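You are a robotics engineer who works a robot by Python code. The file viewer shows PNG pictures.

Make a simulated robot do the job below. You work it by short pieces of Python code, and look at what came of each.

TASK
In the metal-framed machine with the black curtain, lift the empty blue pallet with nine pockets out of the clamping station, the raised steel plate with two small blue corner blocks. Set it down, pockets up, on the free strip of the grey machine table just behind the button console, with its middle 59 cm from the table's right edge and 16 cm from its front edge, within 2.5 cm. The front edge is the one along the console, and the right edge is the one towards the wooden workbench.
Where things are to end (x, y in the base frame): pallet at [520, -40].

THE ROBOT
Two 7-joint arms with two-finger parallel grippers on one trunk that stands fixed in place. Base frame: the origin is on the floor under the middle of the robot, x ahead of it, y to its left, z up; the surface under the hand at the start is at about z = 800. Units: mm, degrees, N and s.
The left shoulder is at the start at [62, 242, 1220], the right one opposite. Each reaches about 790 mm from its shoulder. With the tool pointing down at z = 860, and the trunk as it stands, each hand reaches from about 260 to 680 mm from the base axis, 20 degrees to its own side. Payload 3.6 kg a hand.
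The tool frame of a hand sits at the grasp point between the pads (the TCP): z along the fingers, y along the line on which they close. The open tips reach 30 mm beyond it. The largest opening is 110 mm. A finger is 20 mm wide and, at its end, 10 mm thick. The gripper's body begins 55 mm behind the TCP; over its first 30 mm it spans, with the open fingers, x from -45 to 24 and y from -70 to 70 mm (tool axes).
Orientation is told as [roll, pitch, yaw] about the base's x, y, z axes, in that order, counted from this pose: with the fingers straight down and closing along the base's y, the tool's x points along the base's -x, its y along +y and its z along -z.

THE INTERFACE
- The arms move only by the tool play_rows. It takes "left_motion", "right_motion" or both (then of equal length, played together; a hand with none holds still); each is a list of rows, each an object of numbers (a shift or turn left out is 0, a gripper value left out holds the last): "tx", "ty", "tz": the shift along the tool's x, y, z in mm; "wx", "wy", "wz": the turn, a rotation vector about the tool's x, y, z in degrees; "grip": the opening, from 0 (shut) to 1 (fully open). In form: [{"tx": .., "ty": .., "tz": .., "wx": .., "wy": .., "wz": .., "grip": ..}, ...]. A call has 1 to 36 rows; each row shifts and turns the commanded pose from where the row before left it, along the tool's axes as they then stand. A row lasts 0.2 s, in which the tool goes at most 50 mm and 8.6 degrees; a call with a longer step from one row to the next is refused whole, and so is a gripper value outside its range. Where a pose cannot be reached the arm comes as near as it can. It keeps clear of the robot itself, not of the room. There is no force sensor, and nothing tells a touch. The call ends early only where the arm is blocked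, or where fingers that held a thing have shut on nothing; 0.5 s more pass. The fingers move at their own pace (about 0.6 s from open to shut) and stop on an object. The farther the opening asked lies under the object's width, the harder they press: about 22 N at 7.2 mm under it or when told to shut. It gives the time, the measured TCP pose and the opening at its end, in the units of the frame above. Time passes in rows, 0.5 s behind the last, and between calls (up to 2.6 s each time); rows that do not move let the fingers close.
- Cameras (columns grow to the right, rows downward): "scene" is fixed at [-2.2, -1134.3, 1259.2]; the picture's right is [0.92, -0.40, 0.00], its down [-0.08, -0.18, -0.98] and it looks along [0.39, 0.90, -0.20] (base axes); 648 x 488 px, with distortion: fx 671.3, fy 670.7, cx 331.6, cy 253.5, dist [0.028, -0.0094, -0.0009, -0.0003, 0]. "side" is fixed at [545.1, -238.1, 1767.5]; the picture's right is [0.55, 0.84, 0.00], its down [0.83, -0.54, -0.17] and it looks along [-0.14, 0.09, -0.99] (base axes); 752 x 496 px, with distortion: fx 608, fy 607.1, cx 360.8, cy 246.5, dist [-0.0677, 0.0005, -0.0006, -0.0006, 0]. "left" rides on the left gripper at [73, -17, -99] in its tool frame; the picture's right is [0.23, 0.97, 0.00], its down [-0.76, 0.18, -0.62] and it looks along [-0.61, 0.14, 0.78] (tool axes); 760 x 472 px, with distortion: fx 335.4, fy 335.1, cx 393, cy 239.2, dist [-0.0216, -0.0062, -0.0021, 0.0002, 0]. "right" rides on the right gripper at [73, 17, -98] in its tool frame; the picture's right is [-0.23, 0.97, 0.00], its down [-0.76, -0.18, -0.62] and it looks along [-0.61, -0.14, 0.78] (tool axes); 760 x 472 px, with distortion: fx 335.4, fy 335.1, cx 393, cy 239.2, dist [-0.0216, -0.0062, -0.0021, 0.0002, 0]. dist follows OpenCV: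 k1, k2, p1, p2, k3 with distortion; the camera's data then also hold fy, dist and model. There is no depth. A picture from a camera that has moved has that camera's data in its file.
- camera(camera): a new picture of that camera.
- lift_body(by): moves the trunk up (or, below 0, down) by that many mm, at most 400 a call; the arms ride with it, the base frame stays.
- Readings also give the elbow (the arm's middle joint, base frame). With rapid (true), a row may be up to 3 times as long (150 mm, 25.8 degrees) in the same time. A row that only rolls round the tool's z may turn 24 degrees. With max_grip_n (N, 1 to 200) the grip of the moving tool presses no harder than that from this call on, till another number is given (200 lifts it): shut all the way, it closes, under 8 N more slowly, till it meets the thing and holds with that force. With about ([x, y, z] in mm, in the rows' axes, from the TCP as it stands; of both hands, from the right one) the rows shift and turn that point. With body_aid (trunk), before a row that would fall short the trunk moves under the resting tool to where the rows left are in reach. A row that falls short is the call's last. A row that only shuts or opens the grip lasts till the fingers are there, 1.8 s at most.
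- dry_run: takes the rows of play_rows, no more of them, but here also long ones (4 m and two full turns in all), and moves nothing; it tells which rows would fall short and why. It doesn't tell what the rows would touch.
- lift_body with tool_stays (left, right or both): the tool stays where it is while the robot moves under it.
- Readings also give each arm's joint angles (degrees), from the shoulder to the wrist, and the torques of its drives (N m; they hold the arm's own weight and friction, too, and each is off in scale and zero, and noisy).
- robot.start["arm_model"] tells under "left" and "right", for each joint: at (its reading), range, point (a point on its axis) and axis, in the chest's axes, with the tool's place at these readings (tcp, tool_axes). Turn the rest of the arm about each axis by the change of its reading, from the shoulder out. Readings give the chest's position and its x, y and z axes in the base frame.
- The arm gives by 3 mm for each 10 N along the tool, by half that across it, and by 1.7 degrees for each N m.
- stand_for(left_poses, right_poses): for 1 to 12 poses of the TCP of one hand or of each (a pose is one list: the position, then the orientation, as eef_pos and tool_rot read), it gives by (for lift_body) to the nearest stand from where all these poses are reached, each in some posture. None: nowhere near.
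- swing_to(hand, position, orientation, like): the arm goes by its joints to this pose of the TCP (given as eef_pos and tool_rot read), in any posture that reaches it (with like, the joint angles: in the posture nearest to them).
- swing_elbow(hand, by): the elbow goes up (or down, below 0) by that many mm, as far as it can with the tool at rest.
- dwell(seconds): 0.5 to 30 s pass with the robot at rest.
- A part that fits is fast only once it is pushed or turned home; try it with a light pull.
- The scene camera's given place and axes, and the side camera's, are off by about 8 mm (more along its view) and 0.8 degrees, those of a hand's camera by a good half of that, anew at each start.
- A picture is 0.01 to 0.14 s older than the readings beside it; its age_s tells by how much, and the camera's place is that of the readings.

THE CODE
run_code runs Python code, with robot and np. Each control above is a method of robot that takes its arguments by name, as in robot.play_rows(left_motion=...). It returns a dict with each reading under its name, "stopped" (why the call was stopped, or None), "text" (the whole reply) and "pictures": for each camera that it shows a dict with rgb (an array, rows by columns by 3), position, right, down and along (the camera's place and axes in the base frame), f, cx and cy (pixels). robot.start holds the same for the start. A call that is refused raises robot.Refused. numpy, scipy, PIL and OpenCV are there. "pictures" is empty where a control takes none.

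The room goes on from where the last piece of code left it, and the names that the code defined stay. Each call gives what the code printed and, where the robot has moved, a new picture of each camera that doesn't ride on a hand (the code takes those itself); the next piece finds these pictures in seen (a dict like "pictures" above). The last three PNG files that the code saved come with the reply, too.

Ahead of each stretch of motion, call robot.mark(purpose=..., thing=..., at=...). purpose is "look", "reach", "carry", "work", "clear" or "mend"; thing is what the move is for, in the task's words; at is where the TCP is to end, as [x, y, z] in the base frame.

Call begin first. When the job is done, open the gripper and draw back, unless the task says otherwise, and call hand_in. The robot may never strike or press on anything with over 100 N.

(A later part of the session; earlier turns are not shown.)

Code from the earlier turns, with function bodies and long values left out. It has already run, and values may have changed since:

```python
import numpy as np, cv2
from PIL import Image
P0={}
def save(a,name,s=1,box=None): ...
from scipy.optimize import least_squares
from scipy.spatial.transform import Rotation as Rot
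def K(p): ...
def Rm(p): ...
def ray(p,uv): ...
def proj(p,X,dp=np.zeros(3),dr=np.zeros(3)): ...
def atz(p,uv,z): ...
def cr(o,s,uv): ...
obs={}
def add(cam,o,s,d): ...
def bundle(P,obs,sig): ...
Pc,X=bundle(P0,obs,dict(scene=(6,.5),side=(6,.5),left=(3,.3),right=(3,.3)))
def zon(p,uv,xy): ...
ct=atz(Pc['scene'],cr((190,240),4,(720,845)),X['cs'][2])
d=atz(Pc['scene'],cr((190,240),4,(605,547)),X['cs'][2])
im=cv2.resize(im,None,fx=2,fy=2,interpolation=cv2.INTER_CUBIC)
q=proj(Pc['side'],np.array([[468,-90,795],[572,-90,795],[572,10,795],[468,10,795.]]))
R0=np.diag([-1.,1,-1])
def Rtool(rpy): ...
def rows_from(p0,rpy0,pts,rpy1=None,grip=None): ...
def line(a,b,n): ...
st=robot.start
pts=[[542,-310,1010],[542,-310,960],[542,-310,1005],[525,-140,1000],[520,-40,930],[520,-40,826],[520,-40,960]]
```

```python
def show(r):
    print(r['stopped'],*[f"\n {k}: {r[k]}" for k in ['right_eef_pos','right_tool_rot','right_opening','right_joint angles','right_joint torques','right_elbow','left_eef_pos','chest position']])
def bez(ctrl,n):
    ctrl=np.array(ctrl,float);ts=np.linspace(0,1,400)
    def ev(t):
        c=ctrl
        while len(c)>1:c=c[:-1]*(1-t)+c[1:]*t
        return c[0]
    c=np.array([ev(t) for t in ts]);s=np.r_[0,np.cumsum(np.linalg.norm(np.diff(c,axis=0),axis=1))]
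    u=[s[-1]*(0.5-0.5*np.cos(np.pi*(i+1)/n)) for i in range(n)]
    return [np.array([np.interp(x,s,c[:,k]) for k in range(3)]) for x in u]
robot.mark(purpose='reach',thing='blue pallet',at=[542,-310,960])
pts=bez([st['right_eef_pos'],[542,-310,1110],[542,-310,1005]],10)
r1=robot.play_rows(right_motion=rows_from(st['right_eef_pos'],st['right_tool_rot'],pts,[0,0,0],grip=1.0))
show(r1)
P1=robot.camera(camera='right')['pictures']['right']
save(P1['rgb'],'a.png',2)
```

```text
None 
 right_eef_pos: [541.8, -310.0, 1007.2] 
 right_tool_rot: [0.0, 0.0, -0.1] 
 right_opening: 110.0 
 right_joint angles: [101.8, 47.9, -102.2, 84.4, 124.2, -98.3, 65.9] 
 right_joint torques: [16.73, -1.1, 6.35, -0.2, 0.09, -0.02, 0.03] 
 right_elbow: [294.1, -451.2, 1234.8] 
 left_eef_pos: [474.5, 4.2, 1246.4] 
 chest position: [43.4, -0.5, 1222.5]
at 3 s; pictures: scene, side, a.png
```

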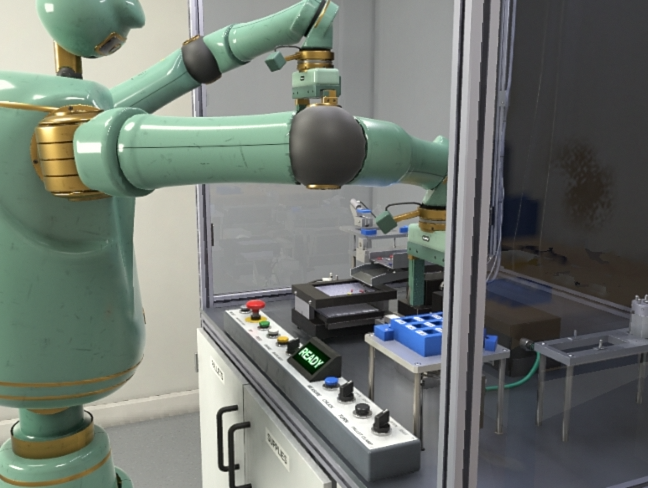

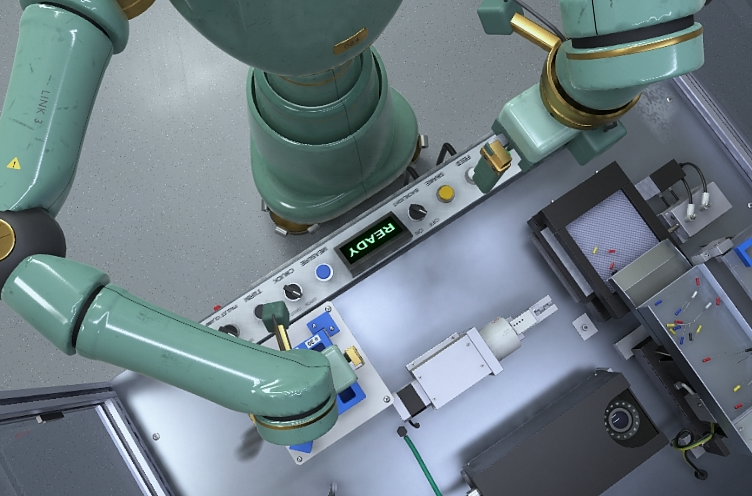

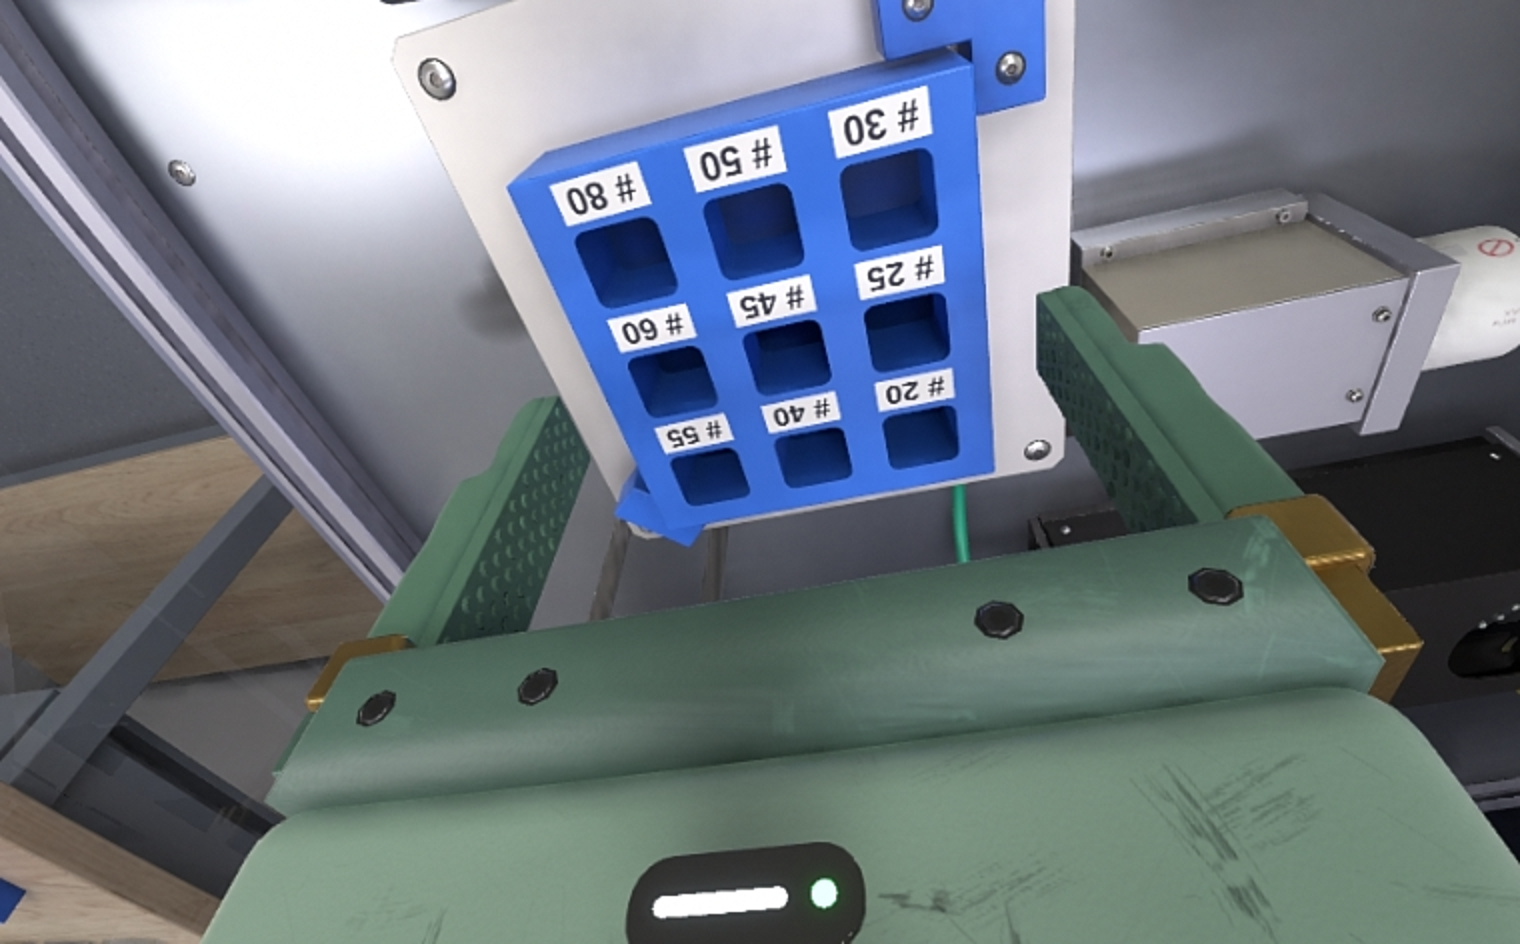

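```python
P0['r1']=P1
add('r1',(0,0),2,dict(A=(972,66),B=(508,188),C=(669,529),D=(994,472),sNR=(436,78),sFL=(1037,449),b1=(917,5),b2=(1010,67),ts0=(181,172),f1=(1107,252),f2=(1285,215),c1=(1382,314),c2=(1354,396)))
def bundle2(P,obs,sig,group,known):
    names=[k for k in obs if len(obs[k])>1]; gs=list(sig); n=6*len(gs)
    def cam(c,x):
        i=gs.index(group.get(c,c));q=dict(P[c]);R=Rm(q)
        q['position']=q['position']+R@x[6*i:6*i+3];R=R@Rot.from_rotvec(x[6*i+3:6*i+6]).as_matrix()
        q['right'],q['down'],q['along']=R.T;return q
    def tri(k):
        A=np.zeros((3,3));b=np.zeros(3)
        for c,uv in obs[k].items():
            d=ray(P[c],uv);M=np.eye(3)-np.outer(d,d);A+=M;b+=M@P[c]['position']
        return np.linalg.solve(A,b)
    x0=np.concatenate([np.zeros(n)]+[tri(k) for k in names])
    def f(x):
        r=[];C={c:cam(c,x) for c in P}
        for i,c in enumerate(gs): r+=list(x[6*i:6*i+3]/sig[c][0])+list(x[6*i+3:6*i+6]/np.radians(sig[c][1]))
        for j,k in enumerate(names):
            for c,uv in obs[k].items(): r+=list((proj(C[c],x[n+3*j:][:3])[0]-uv)/0.5)
        for c,Xk,uv,s in known: r+=list((proj(C[c],Xk)[0]-uv)/s)
        return np.array(r)
    s=least_squares(f,x0,x_scale='jac');sd=np.sqrt(np.diag(np.linalg.inv(s.jac.T@s.jac)))
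    for i,c in enumerate(gs): print(c,s.x[6*i:6*i+3].round(1),np.degrees(s.x[6*i+3:6*i+6]).round(2))
    X={k:s.x[n+3*j:][:3] for j,k in enumerate(names)}
    print('cost',s.cost,len(s.fun)-len(s.x), 'known res',s.fun[len(s.fun)-2*len(known):].round(1))
    for j,k in enumerate(names): print(k,X[k].round(1),sd[n+3*j:][:3].round(1))
    return {c:cam(c,s.x) for c in P},X
rr=robot.camera(camera='right');print(rr.get('right_eef_pos'),P1['position'])
T=np.array(rr.get('right_eef_pos',r1['right_eef_pos']));Rt=Rtool(r1['right_tool_rot'])
known=[('r1',T+Rt@np.array(t),cr((0,0),2,uv),2.) for t,uv in [((10,55,30),(1037,295)),((-10,55,30),(1037,370)),((10,-55,30),(556,397)),((-10,-55,30),(590,455))]]
for c,Xk,uv,s in known: print(proj(P1,Xk)[0].round(1),uv)
sig=dict(scene=(6,.5),side=(6,.5),left=(3,.3),right=(3,.3))
Pc,X=bundle2(P0,obs,sig,{'r1':'right'},known)
print('mid',np.mean([X[k] for k in 'ABCD'],0))
for a,b in ['AB','BC','CD','DA']: print(a,b,np.linalg.norm(X[a]-X[b]),np.degrees(np.arctan2(*(X[b]-X[a])[[1,0]])))
```

```text
None [ 467.9 -292.  1104. ]
[520.3 145.3] (518.25, 147.25)
[520.1 188.3] (518.25, 184.75)
[265.3 199.1] (277.75, 198.25)
[284.3 233.9] (294.75, 227.25)
scene [6.9 1.5 1.3] [0.51 0.18 0.1 ]
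side [2.1 2.8 4.5] [ 0.38 -0.14  0.01]
left [-6.   0.4  0.1] [-0.32  0.04  0.11]
right [-3.4  1.3 -8.4] [-0.3   0.36  0.07]
cost 47.899913498914074 91 known res [ 0.  -0.7 -0.1  0.8 -0.5 -0.8 -0.4  1.3]
A [ 490.1 -262.4  960.1] [0.7 0.5 1.3]
B [ 490.2 -361.   960.4] [0.7 0.6 1.3]
C [ 593.6 -360.6  960.5] [0.9 0.6 1.3]
D [ 593.  -262.1  961.1] [0.9 0.5 1.3]
sNL [ 467.7 -241.7  932.3] [0.8 0.7 1.5]
sNR [ 468.7 -378.9  931.2] [0.7 0.7 1.3]
sFR [ 615.  -380.6  930.7] [1.  0.7 1.6]
sFL [ 612.6 -241.2  931. ] [1.  0.6 1.4]
b1 [ 478.9 -269.7  946.4] [0.7 0.6 2.4]
b2 [ 494.3 -251.7  947. ] [0.7 0.5 1.4]
turn [ 409.9 -327.5  857.5] [0.8 0.8 1.6]
ts [ 698.1 -569.2  803.8] [2.4 2.4 3.8]
ts0 [ 477.6 -572.2  798.9] [1.1 1.4 2. ]
sq [700.   79.9 810.6] [1.9 1.8 2.9]
blue [ 409.9 -218.3  858.2] [1.  1.1 1.8]
yel [409.6   5.5 859.8] [1.2 1.5 2.3]
green [409.3 116.1 859.5] [1.4 1.8 2.6]
cs [ 439.7 -420.   844.8] [1.  0.9 1.7]
dNR [ 386.7 -185.   847.6] [1.  1.2 1.9]
dNL [386.9 -79.3 847.3] [1.1 1.4 2.1]
yp [605.9 130.5 896.4] [1.6 1.8 2.6]
rp [638.7 136.4 897.4] [1.7 1.9 2.6]
c1 [ 615.6 -102.3  886.3] [1.1 0.9 1.5]
c2 [ 651.6 -102.1  885.9] [1.2 0.9 1.5]
c3 [ 616.7 -184.4  882.6] [1.2 0.8 2.4]
f1 [ 599.5 -179.1  821. ] [1.2 0.9 2.4]
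f2 [ 598.6 -105.9  824.1] [1.2 1.2 2.1]
mid [ 541.72552289 -311.51022917  960.54062446]
A B 98.52545436875532 -89.92376780266055
B C 103.34946909347542 0.22566226013608612
C D 98.51930840248097 90.31421730604553
D A 102.9455971748895 -179.7785026881892
at 3 s; pictures: none, as the robot has not moved
```

```python
save(P0['scene']['rgb'],'a.png',7,(280,60,450,175))
a=Image.fromarray(P0['left']['rgb']);b=Image.fromarray(P1['rgb'])
W=Image.new('RGB',(1280,1280))
for i,(im,o) in enumerate([(a,(230,130)),(a,(490,180)),(b,(240,180)),(b,(490,130))]):
    W.paste(im.crop((o[0],o[1],o[0]+80,o[1]+80)).resize((640,640),Image.BICUBIC),(640*(i%2),640*(i//2)))
W.save('b.png')
S1=robot.camera(camera='scene')['pictures']['scene']
save(S1['rgb'],'c.png',7,(360,210,510,380))
```

```text
at 3 s; pictures: a.png, b.png, c.png
```

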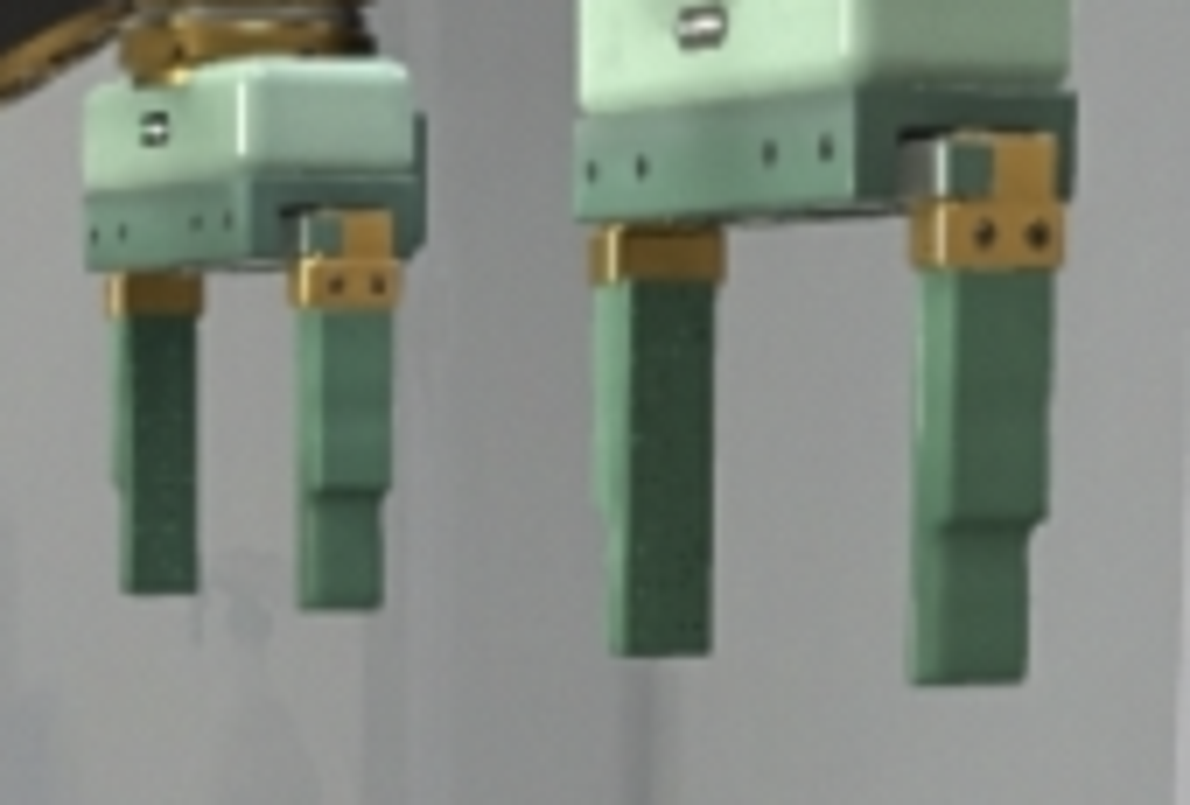

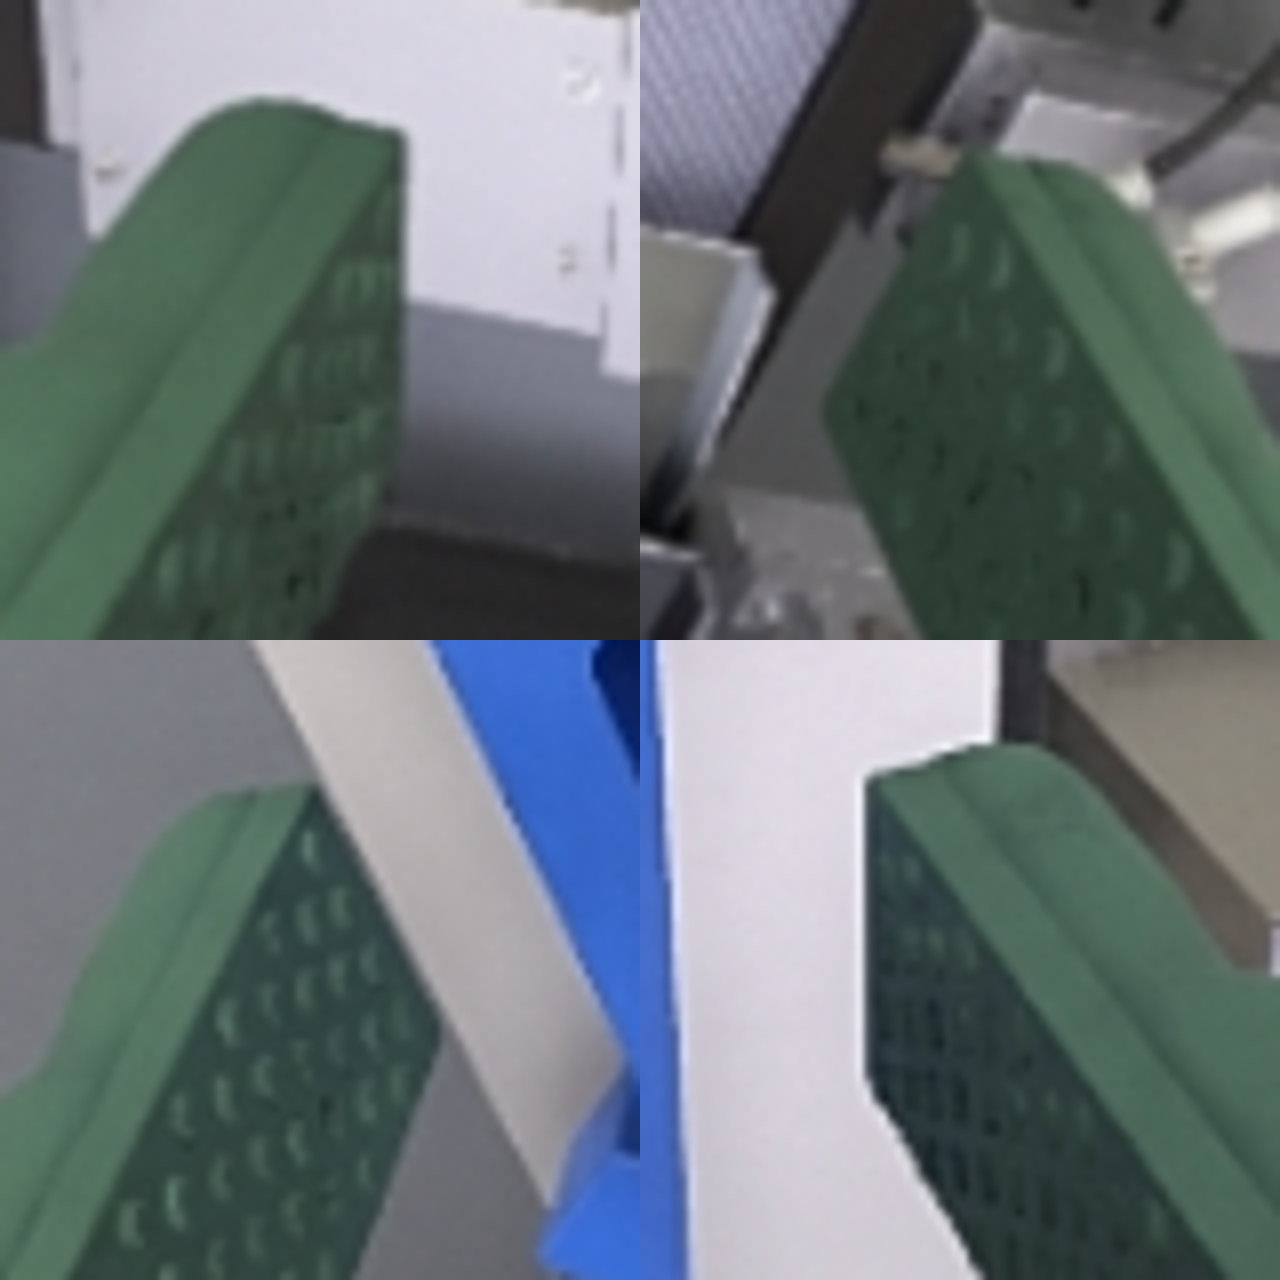

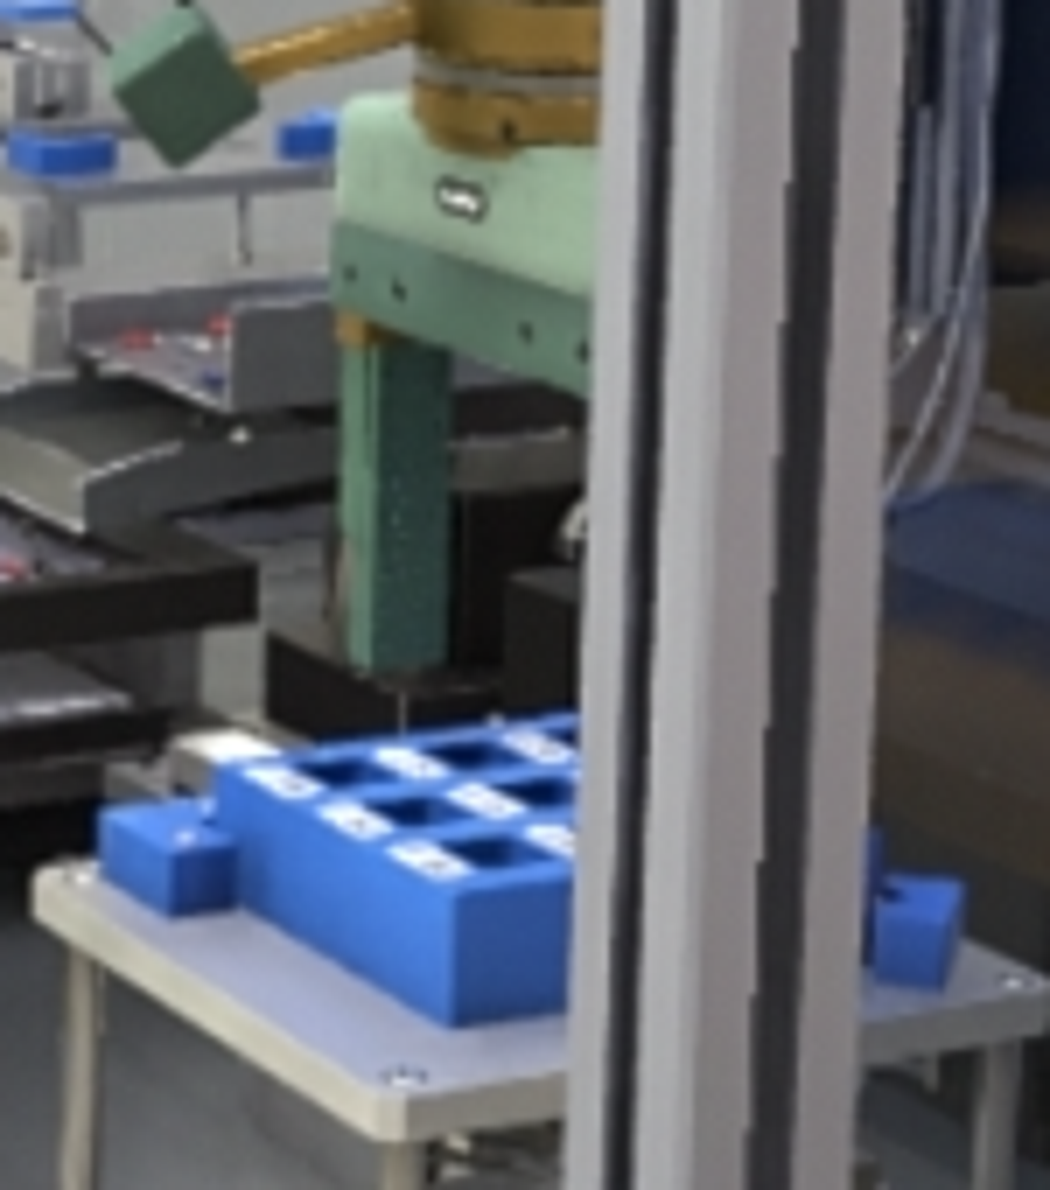

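```python
Ts=np.array(st['right_eef_pos']);Rs=Rtool(st['right_tool_rot'])
Tl=np.array(st['left_eef_pos']);Rl=Rtool(st['left_tool_rot'])
mR=Rs.T@Rm(P0['right']);mt=Rs.T@(P0['right']['position']-Ts);print(mt,mR.T.round(3))
def toolof(p):
    R=Rm(p)@mR.T;return p['position']-R@mt,R
T,Rt=toolof(P1);print(T,Rot.from_matrix(Rt@R0).as_euler('xyz',degrees=True))
known=[]
def kn(c,T,R,o,s,L,sg):
    for t,uv in L: known.append((c,T+R@np.array(t,float),cr(o,s,uv),sg))
kn('r1',T,Rt,(240,180),8,[((10,-55,30),(320,785-640)),((-10,-55,30),(445,1030-640))],1.5)
kn('r1',T,Rt,(490,130),8,[((10,55,30),(866-640,777-640)),((-10,55,30),(866-640,1085-640))],1.5)
kn('left',Tl,Rl,(230,130),8,[((10,-55,30),(406,131)),((-10,-55,30),(404,465))],1.5)
kn('left',Tl,Rl,(490,180),8,[((10,55,30),(970-640,148)),((-10,55,30),(820-640,405))],1.5)
kn('scene',Ts,Rs,(280,60),7,[((0,55,30),(667,656)),((0,-60,30),(967,684))],0.8)
kn('scene',Tl,Rl,(280,60),7,[((0,55,30),(165,594)),((0,-60,30),(341,608))],0.8)
kn('scene',T,Rt,(360,210),7,[((0,55,30),(407,670))],0.8)
sig=dict(scene=(np.array([5,5,10]),.5),side=(np.array([5,5,10]),.5),left=(np.array([3,3,6]),.35),right=(np.array([3,3,6]),.35))
Pc,X=bundle2(P0,obs,sig,{'r1':'right'},known)
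mid=np.mean([X[k] for k in 'ABCD'],0);print('mid',mid)
for a,b in ['AB','BC','CD','DA']: print(a,b,np.linalg.norm(X[a]-X[b]),np.degrees(np.arctan2(*(X[b]-X[a])[[1,0]])))
print('leg FR foot',zon(Pc['scene'],cr((290,280),5,(1043,766)),X['sFR'][:2]))
print('leg NL foot',zon(Pc['right'],cr((300,0),5,(815,203)),X['sNL'][:2]))
print('leg FL foot',zon(Pc['left'],cr((0,0),5,(1124,485)),X['sFL'][:2]))
print('B bottom',zon(Pc['scene'],cr((290,280),5,(673,383)),X['B'][:2]))
print('D bottom',zon(Pc['left'],cr((0,0),5,(821,551)),X['D'][:2]))
```

```text
[ 73.12921018  16.67239091 -98.2       ] [[-0.224  0.975 -0.001]
 [-0.761 -0.176 -0.625]
 [-0.609 -0.139  0.781]]
[ 540.97834232 -309.04314013 1005.8081395 ] [-0.02173596 -0.00598958 -0.25822631]
scene [ 2.5 -1.9  2.2] [0.38 0.32 0.1 ]
side [2.3 1.4 6. ] [ 0.4  -0.17  0.1 ]
left [-5.8 -1.8 -0.4] [-0.44  0.01  0.15]
right [-3.   0.1 -9.9] [-0.29  0.33  0.16]
cost 46.47408715352898 109 known res [-0.4 -0.9  0.4  0.5 -0.2 -0.2 -0.4  0.6  0.6 -0.6  0.1 -0.3 -0.2 -0.4
 -0.7  1.   0.3 -0.6 -0.2 -0.8  0.4  0.3 -0.2  0.6  0.1 -0.6]
A [ 488.3 -261.6  960.9] [0.5 0.4 0.9]
B [ 488.2 -359.9  961.5] [0.5 0.5 0.9]
C [ 591.4 -359.7  961.2] [0.8 0.5 1.1]
D [ 590.9 -261.4  962. ] [0.7 0.4 0.9]
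sNL [ 465.9 -240.9  933.3] [0.6 0.6 1.1]
sNR [ 466.8 -377.7  932.3] [0.5 0.5 1. ]
sFR [ 612.8 -379.8  931.8] [0.8 0.6 1.1]
sFL [ 610.5 -240.7  932. ] [0.8 0.4 1.1]
b1 [ 477.1 -268.9  947.2] [0.5 0.5 2.2]
b2 [ 492.5 -250.9  947.9] [0.5 0.4 1. ]
turn [ 408.1 -326.5  858.7] [0.6 0.7 1.3]
ts [ 696.3 -568.8  803.9] [2.  2.2 3.2]
ts0 [ 475.3 -571.   799.5] [0.8 1.4 1.8]
sq [697.7  79.1 813.1] [1.6 1.4 2.5]
blue [ 408.2 -217.5  859.2] [0.8 0.9 1.4]
yel [408.3   5.8 860.4] [0.9 1.3 1.6]
green [408.3 115.5 860.1] [1.  1.2 1.8]
cs [ 437.7 -418.9  846.1] [0.8 0.8 1.4]
dNR [ 385.1 -184.3  848.6] [0.8 1.  1.4]
dNL [385.5 -78.8 848.2] [0.9 1.2 1.6]
yp [604.5 130.  896.9] [1.2 1.3 1.8]
rp [637.2 135.9 897.8] [1.3 1.4 1.8]
c1 [ 613.6 -102.2  887.6] [0.8 0.7 1.1]
c2 [ 649.5 -102.   887.2] [0.9 0.7 1.2]
c3 [ 614.6 -184.1  883.8] [1.  0.7 2.1]
f1 [ 597.4 -178.7  822.6] [1.  0.8 2.1]
f2 [ 596.6 -105.8  825.7] [1.  1.  1.9]
mid [ 539.71540595 -310.6751892   961.39318381]
A B 98.22903016296169 -90.03282740926862
B C 103.22926619394595 0.07230450082484735
C D 98.3246122864423 90.29100065526197
D A 102.6787216392222 -179.87594057615584
leg FR foot [ 610.52575316 -378.02225677  800.70630999]
leg NL foot [ 465.71907247 -240.64107974  807.41233408]
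leg FL foot [ 610.33369516 -240.83755108  801.45895506]
B bottom [ 488.64297533 -360.14915102  933.358879  ]
D bottom [ 591.36947596 -261.08867365  933.83331089]
at 3 s; pictures: none, as the robot has not moved
```

```python
G=np.array([mid[0],mid[1],969.])
robot.mark(purpose='reach',thing='blue pallet',at=G.round(1).tolist())
pts=bez([T,[G[0],G[1],998],[G[0],G[1],990],G],5)
r2=robot.play_rows(right_motion=rows_from(T,[0,0,-0.15],pts,[0,0,0])+[dict(grip=0.0)],max_grip_n=22)
show(r2)
P2=robot.camera(camera='right')['pictures']['right']
print(toolof(P2)[0])
save(P2['rgb'],'a.png',2)
```

```text
None 
 right_eef_pos: [541.9, -312.8, 970.2] 
 right_tool_rot: [0.0, -0.1, 0.4] 
 right_opening: 99.8 
 right_joint angles: [97.2, 47.6, -101.9, 83.6, 119.7, -93.8, 63.4] 
 right_joint torques: [16.79, 0.08, 6.83, 0.16, 0.13, 0.11, -0.08] 
 right_elbow: [291.3, -451.6, 1215.4] 
 left_eef_pos: [474.7, 4.3, 1246.4] 
 chest position: [43.5, -0.4, 1222.5]
[ 540.60760496 -311.59792063  969.35203024]
at 6 s; pictures: scene, side, a.png
```

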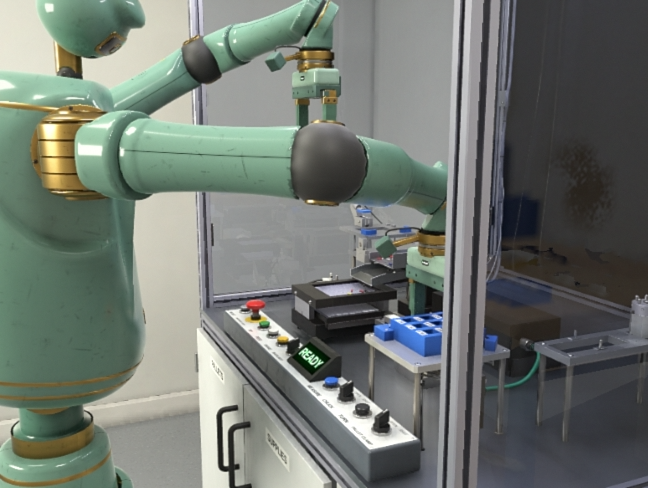

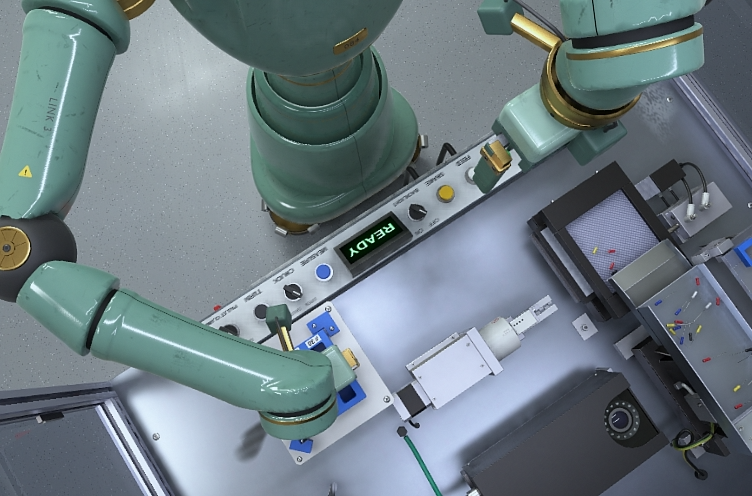

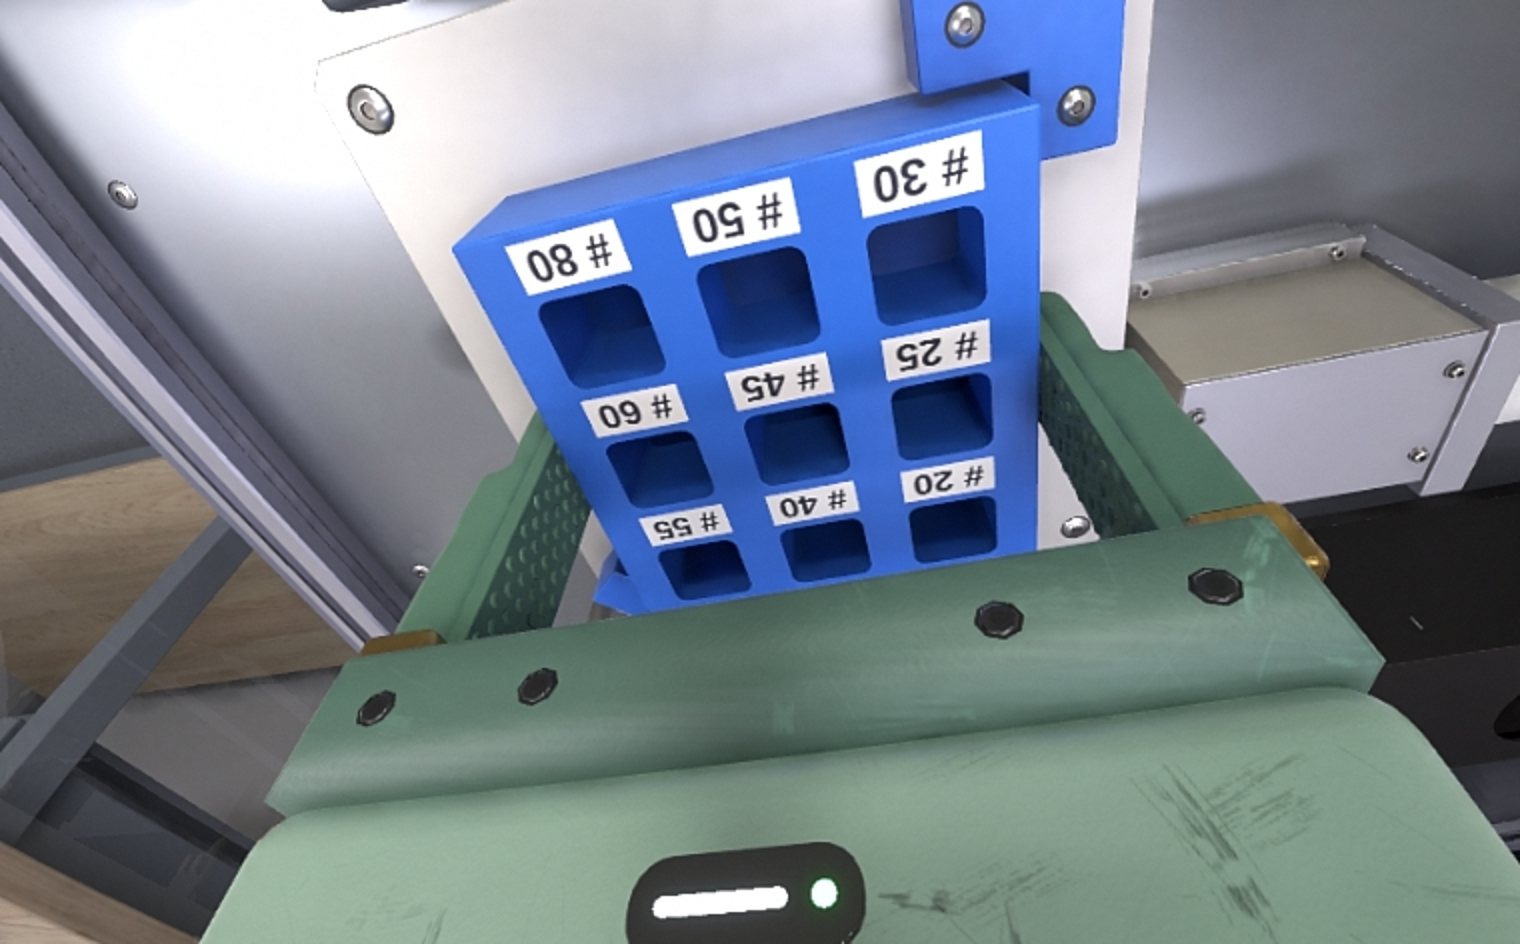

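```python
T2,R2=toolof(P2)
robot.mark(purpose='carry',thing='blue pallet',at=[520,-40,839])
r3=robot.play_rows(right_motion=[dict(tz=-d) for d in (3,7,11,10,4)])
show(r3)
P3=robot.camera(camera='right')['pictures']['right']
T3,R3=toolof(P3);print(T3,Rot.from_matrix(R3@R0).as_euler('xyz',degrees=True))
save(P3['rgb'],'a.png',2)
save(robot.camera(camera='scene')['pictures']['scene']['rgb'],'c.png',6,(350,210,520,380))
```

```text
None 
 right_eef_pos: [541.4, -311.9, 1005.0] 
 right_tool_rot: [0.0, -0.1, 0.4] 
 right_opening: 99.8 
 right_joint angles: [101.3, 48.2, -101.5, 84.6, 124.0, -98.7, 65.6] 
 right_joint torques: [17.22, -0.73, 7.03, -0.51, 0.11, 0.02, -0.01] 
 right_elbow: [291.1, -454.8, 1230.5] 
 left_eef_pos: [474.8, 4.2, 1246.3] 
 chest position: [43.6, -0.5, 1222.5]
[ 541.1218789  -312.60686136 1004.16012876] [-0.07022757  0.04685095  0.22612517]
at 7 s; pictures: scene, side, a.png, c.png
```

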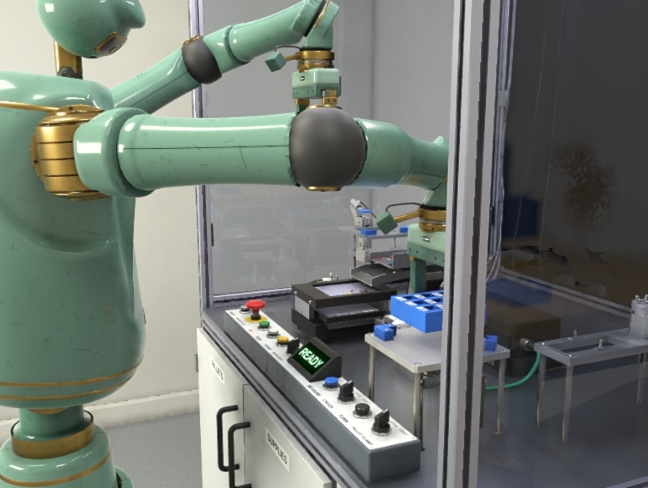

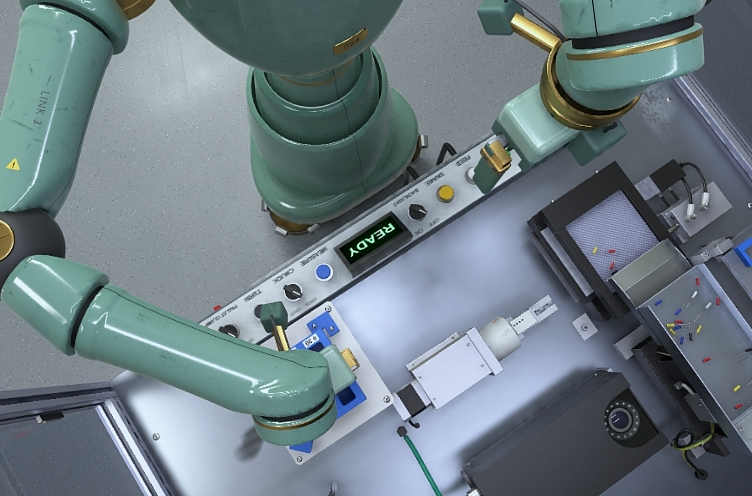

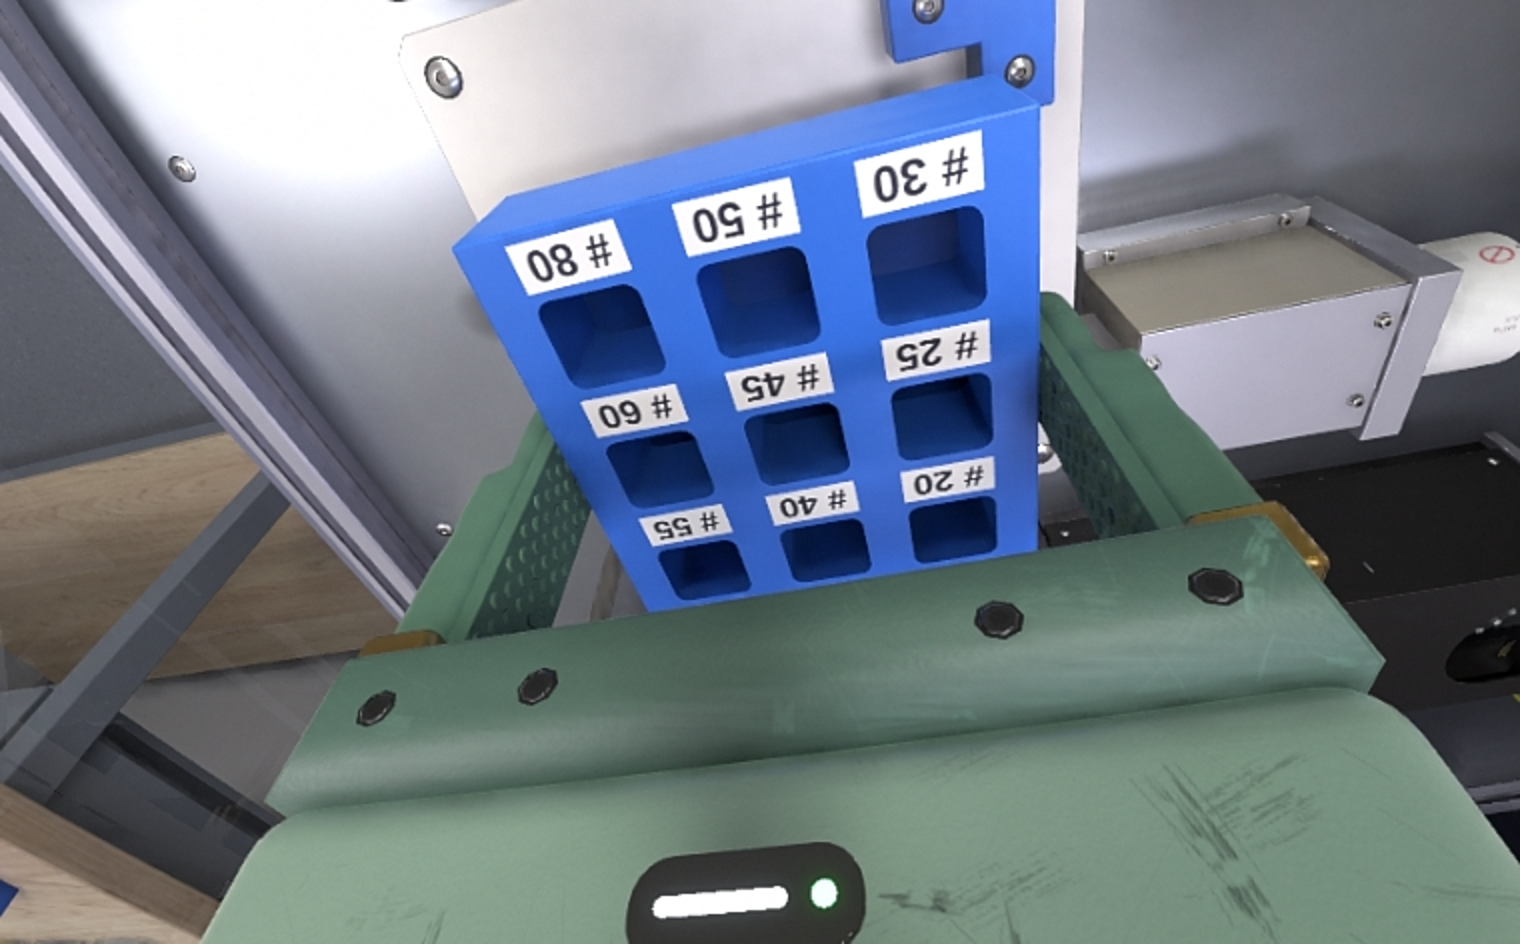

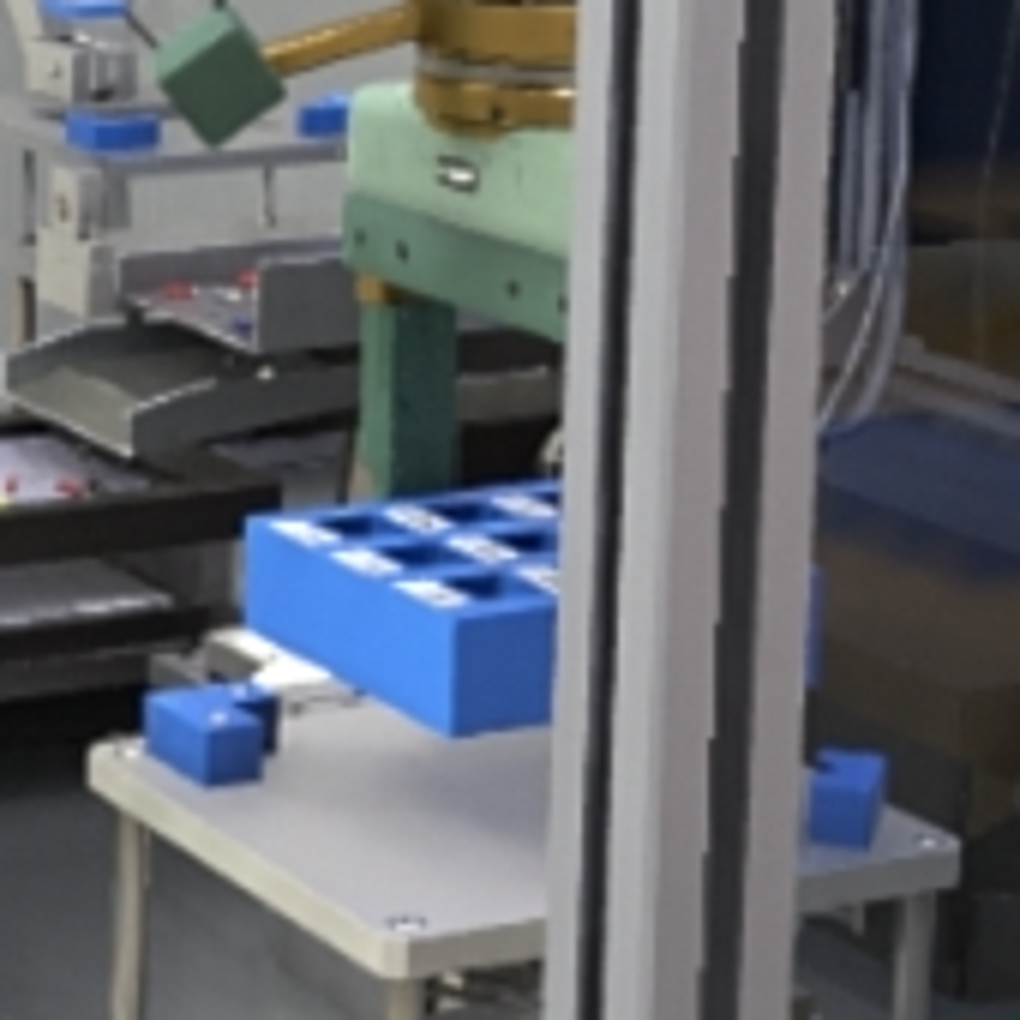

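```python
pts=bez([T3,[530,-220,1006],[522,-140,1016],[520,-140,985],[520,-40,905],[520,-40,895],[520,-40,850]],15)
prev=T3
for p in pts:
    w=p+[0,0,190];f=np.array([np.clip(w[0],464,485),np.clip(w[1],-64,-51),1216])
    print(p.round(0),'step',np.linalg.norm(p-prev).round(0),'wrist-left tip',np.linalg.norm(w-f).round(0),'station',np.hypot(max(0,p[1]-65+231),max(0,p[2]-39-948)).round(0));prev=p
rows=rows_from(T3,[0,0,0.3],pts,[0,0,0])
print(robot.dry_run(right_motion=rows+[dict(tz=13),dict(tz=-70)])['text'])
```

```text
[ 541. -309. 1004.] step 4.0 wrist-left tip 252.0 station 17.0
[ 539. -298. 1005.] step 11.0 wrist-left tip 241.0 station 18.0
[ 537. -279. 1005.] step 18.0 wrist-left tip 223.0 station 18.0
[ 534. -255. 1006.] step 25.0 wrist-left tip 198.0 station 19.0
[ 531. -226. 1005.] step 30.0 wrist-left tip 169.0 station 18.0
[ 528. -193. 1001.] step 33.0 wrist-left tip 138.0 station 14.0
[ 524. -158.  991.] step 36.0 wrist-left tip 108.0 station 9.0
[ 522. -127.  973.] step 37.0 wrist-left tip 90.0 station 39.0
[521. -99. 951.] step 36.0 wrist-left tip 90.0 station 67.0
[520. -75. 927.] step 33.0 wrist-left tip 105.0 station 91.0
[520. -56. 904.] step 30.0 wrist-left tip 127.0 station 110.0
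[520. -44. 883.] step 24.0 wrist-left tip 147.0 station 122.0
[520. -40. 865.] step 18.0 wrist-left tip 165.0 station 126.0
[520. -40. 854.] step 11.0 wrist-left tip 176.0 station 126.0
[520. -40. 850.] step 4.0 wrist-left tip 180.0 station 126.0
every row is in reach
at 7 s; pictures: scene, side
```

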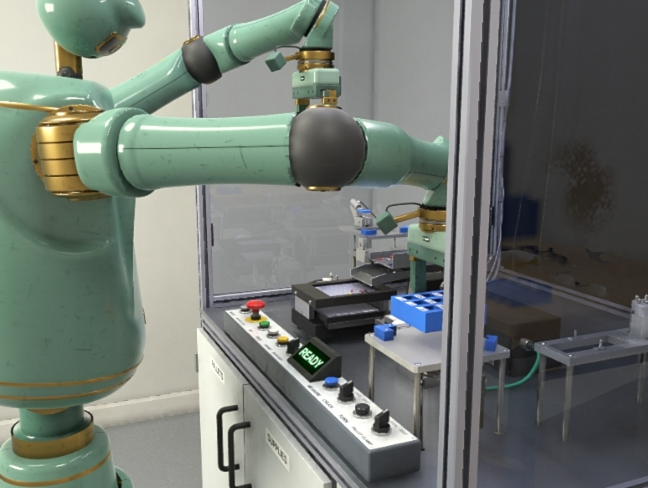

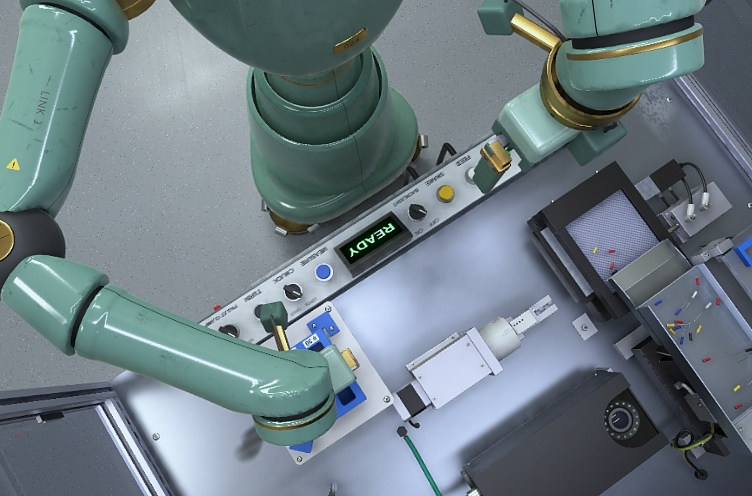

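```python
robot.mark(purpose='carry',thing='blue pallet',at=[520,-40,839])
r4=robot.play_rows(right_motion=rows)
show(r4)
P4=robot.camera(camera='right')['pictures']['right']
T4,R4=toolof(P4);print(T4,Rot.from_matrix(R4@R0).as_euler('xyz',degrees=True))
save(P4['rgb'],'a.png',2)
L4=robot.camera(camera='left')['pictures']['left'];save(L4['rgb'],'b.png',2)
S4=robot.camera(camera='scene')['pictures']['scene']
save(S4['rgb'],'c.png',6,(260,250,430,420))
```

```text
stopped in row 9 (right hand): the held thing left the tool; the commanded pose is now the measured one 
 right_eef_pos: [523.1, -110.3, 960.4] 
 right_tool_rot: [0.0, -0.1, 0.1] 
 right_opening: 0.2 
 right_joint angles: [98.0, 23.5, -104.7, 84.7, 119.2, -90.5, 87.5] 
 right_joint torques: [17.48, -0.44, 6.3, -0.3, -0.04, 0.08, -0.07] 
 right_elbow: [358.5, -340.9, 1221.1] 
 left_eef_pos: [474.7, 4.6, 1246.3] 
 chest position: [43.5, -0.3, 1222.8]
[ 521.85111199 -110.22610108  960.35984573] [-0.00917202  0.029602   -0.10523604]
at 9 s; pictures: scene, side, a.png, b.png, c.png
```

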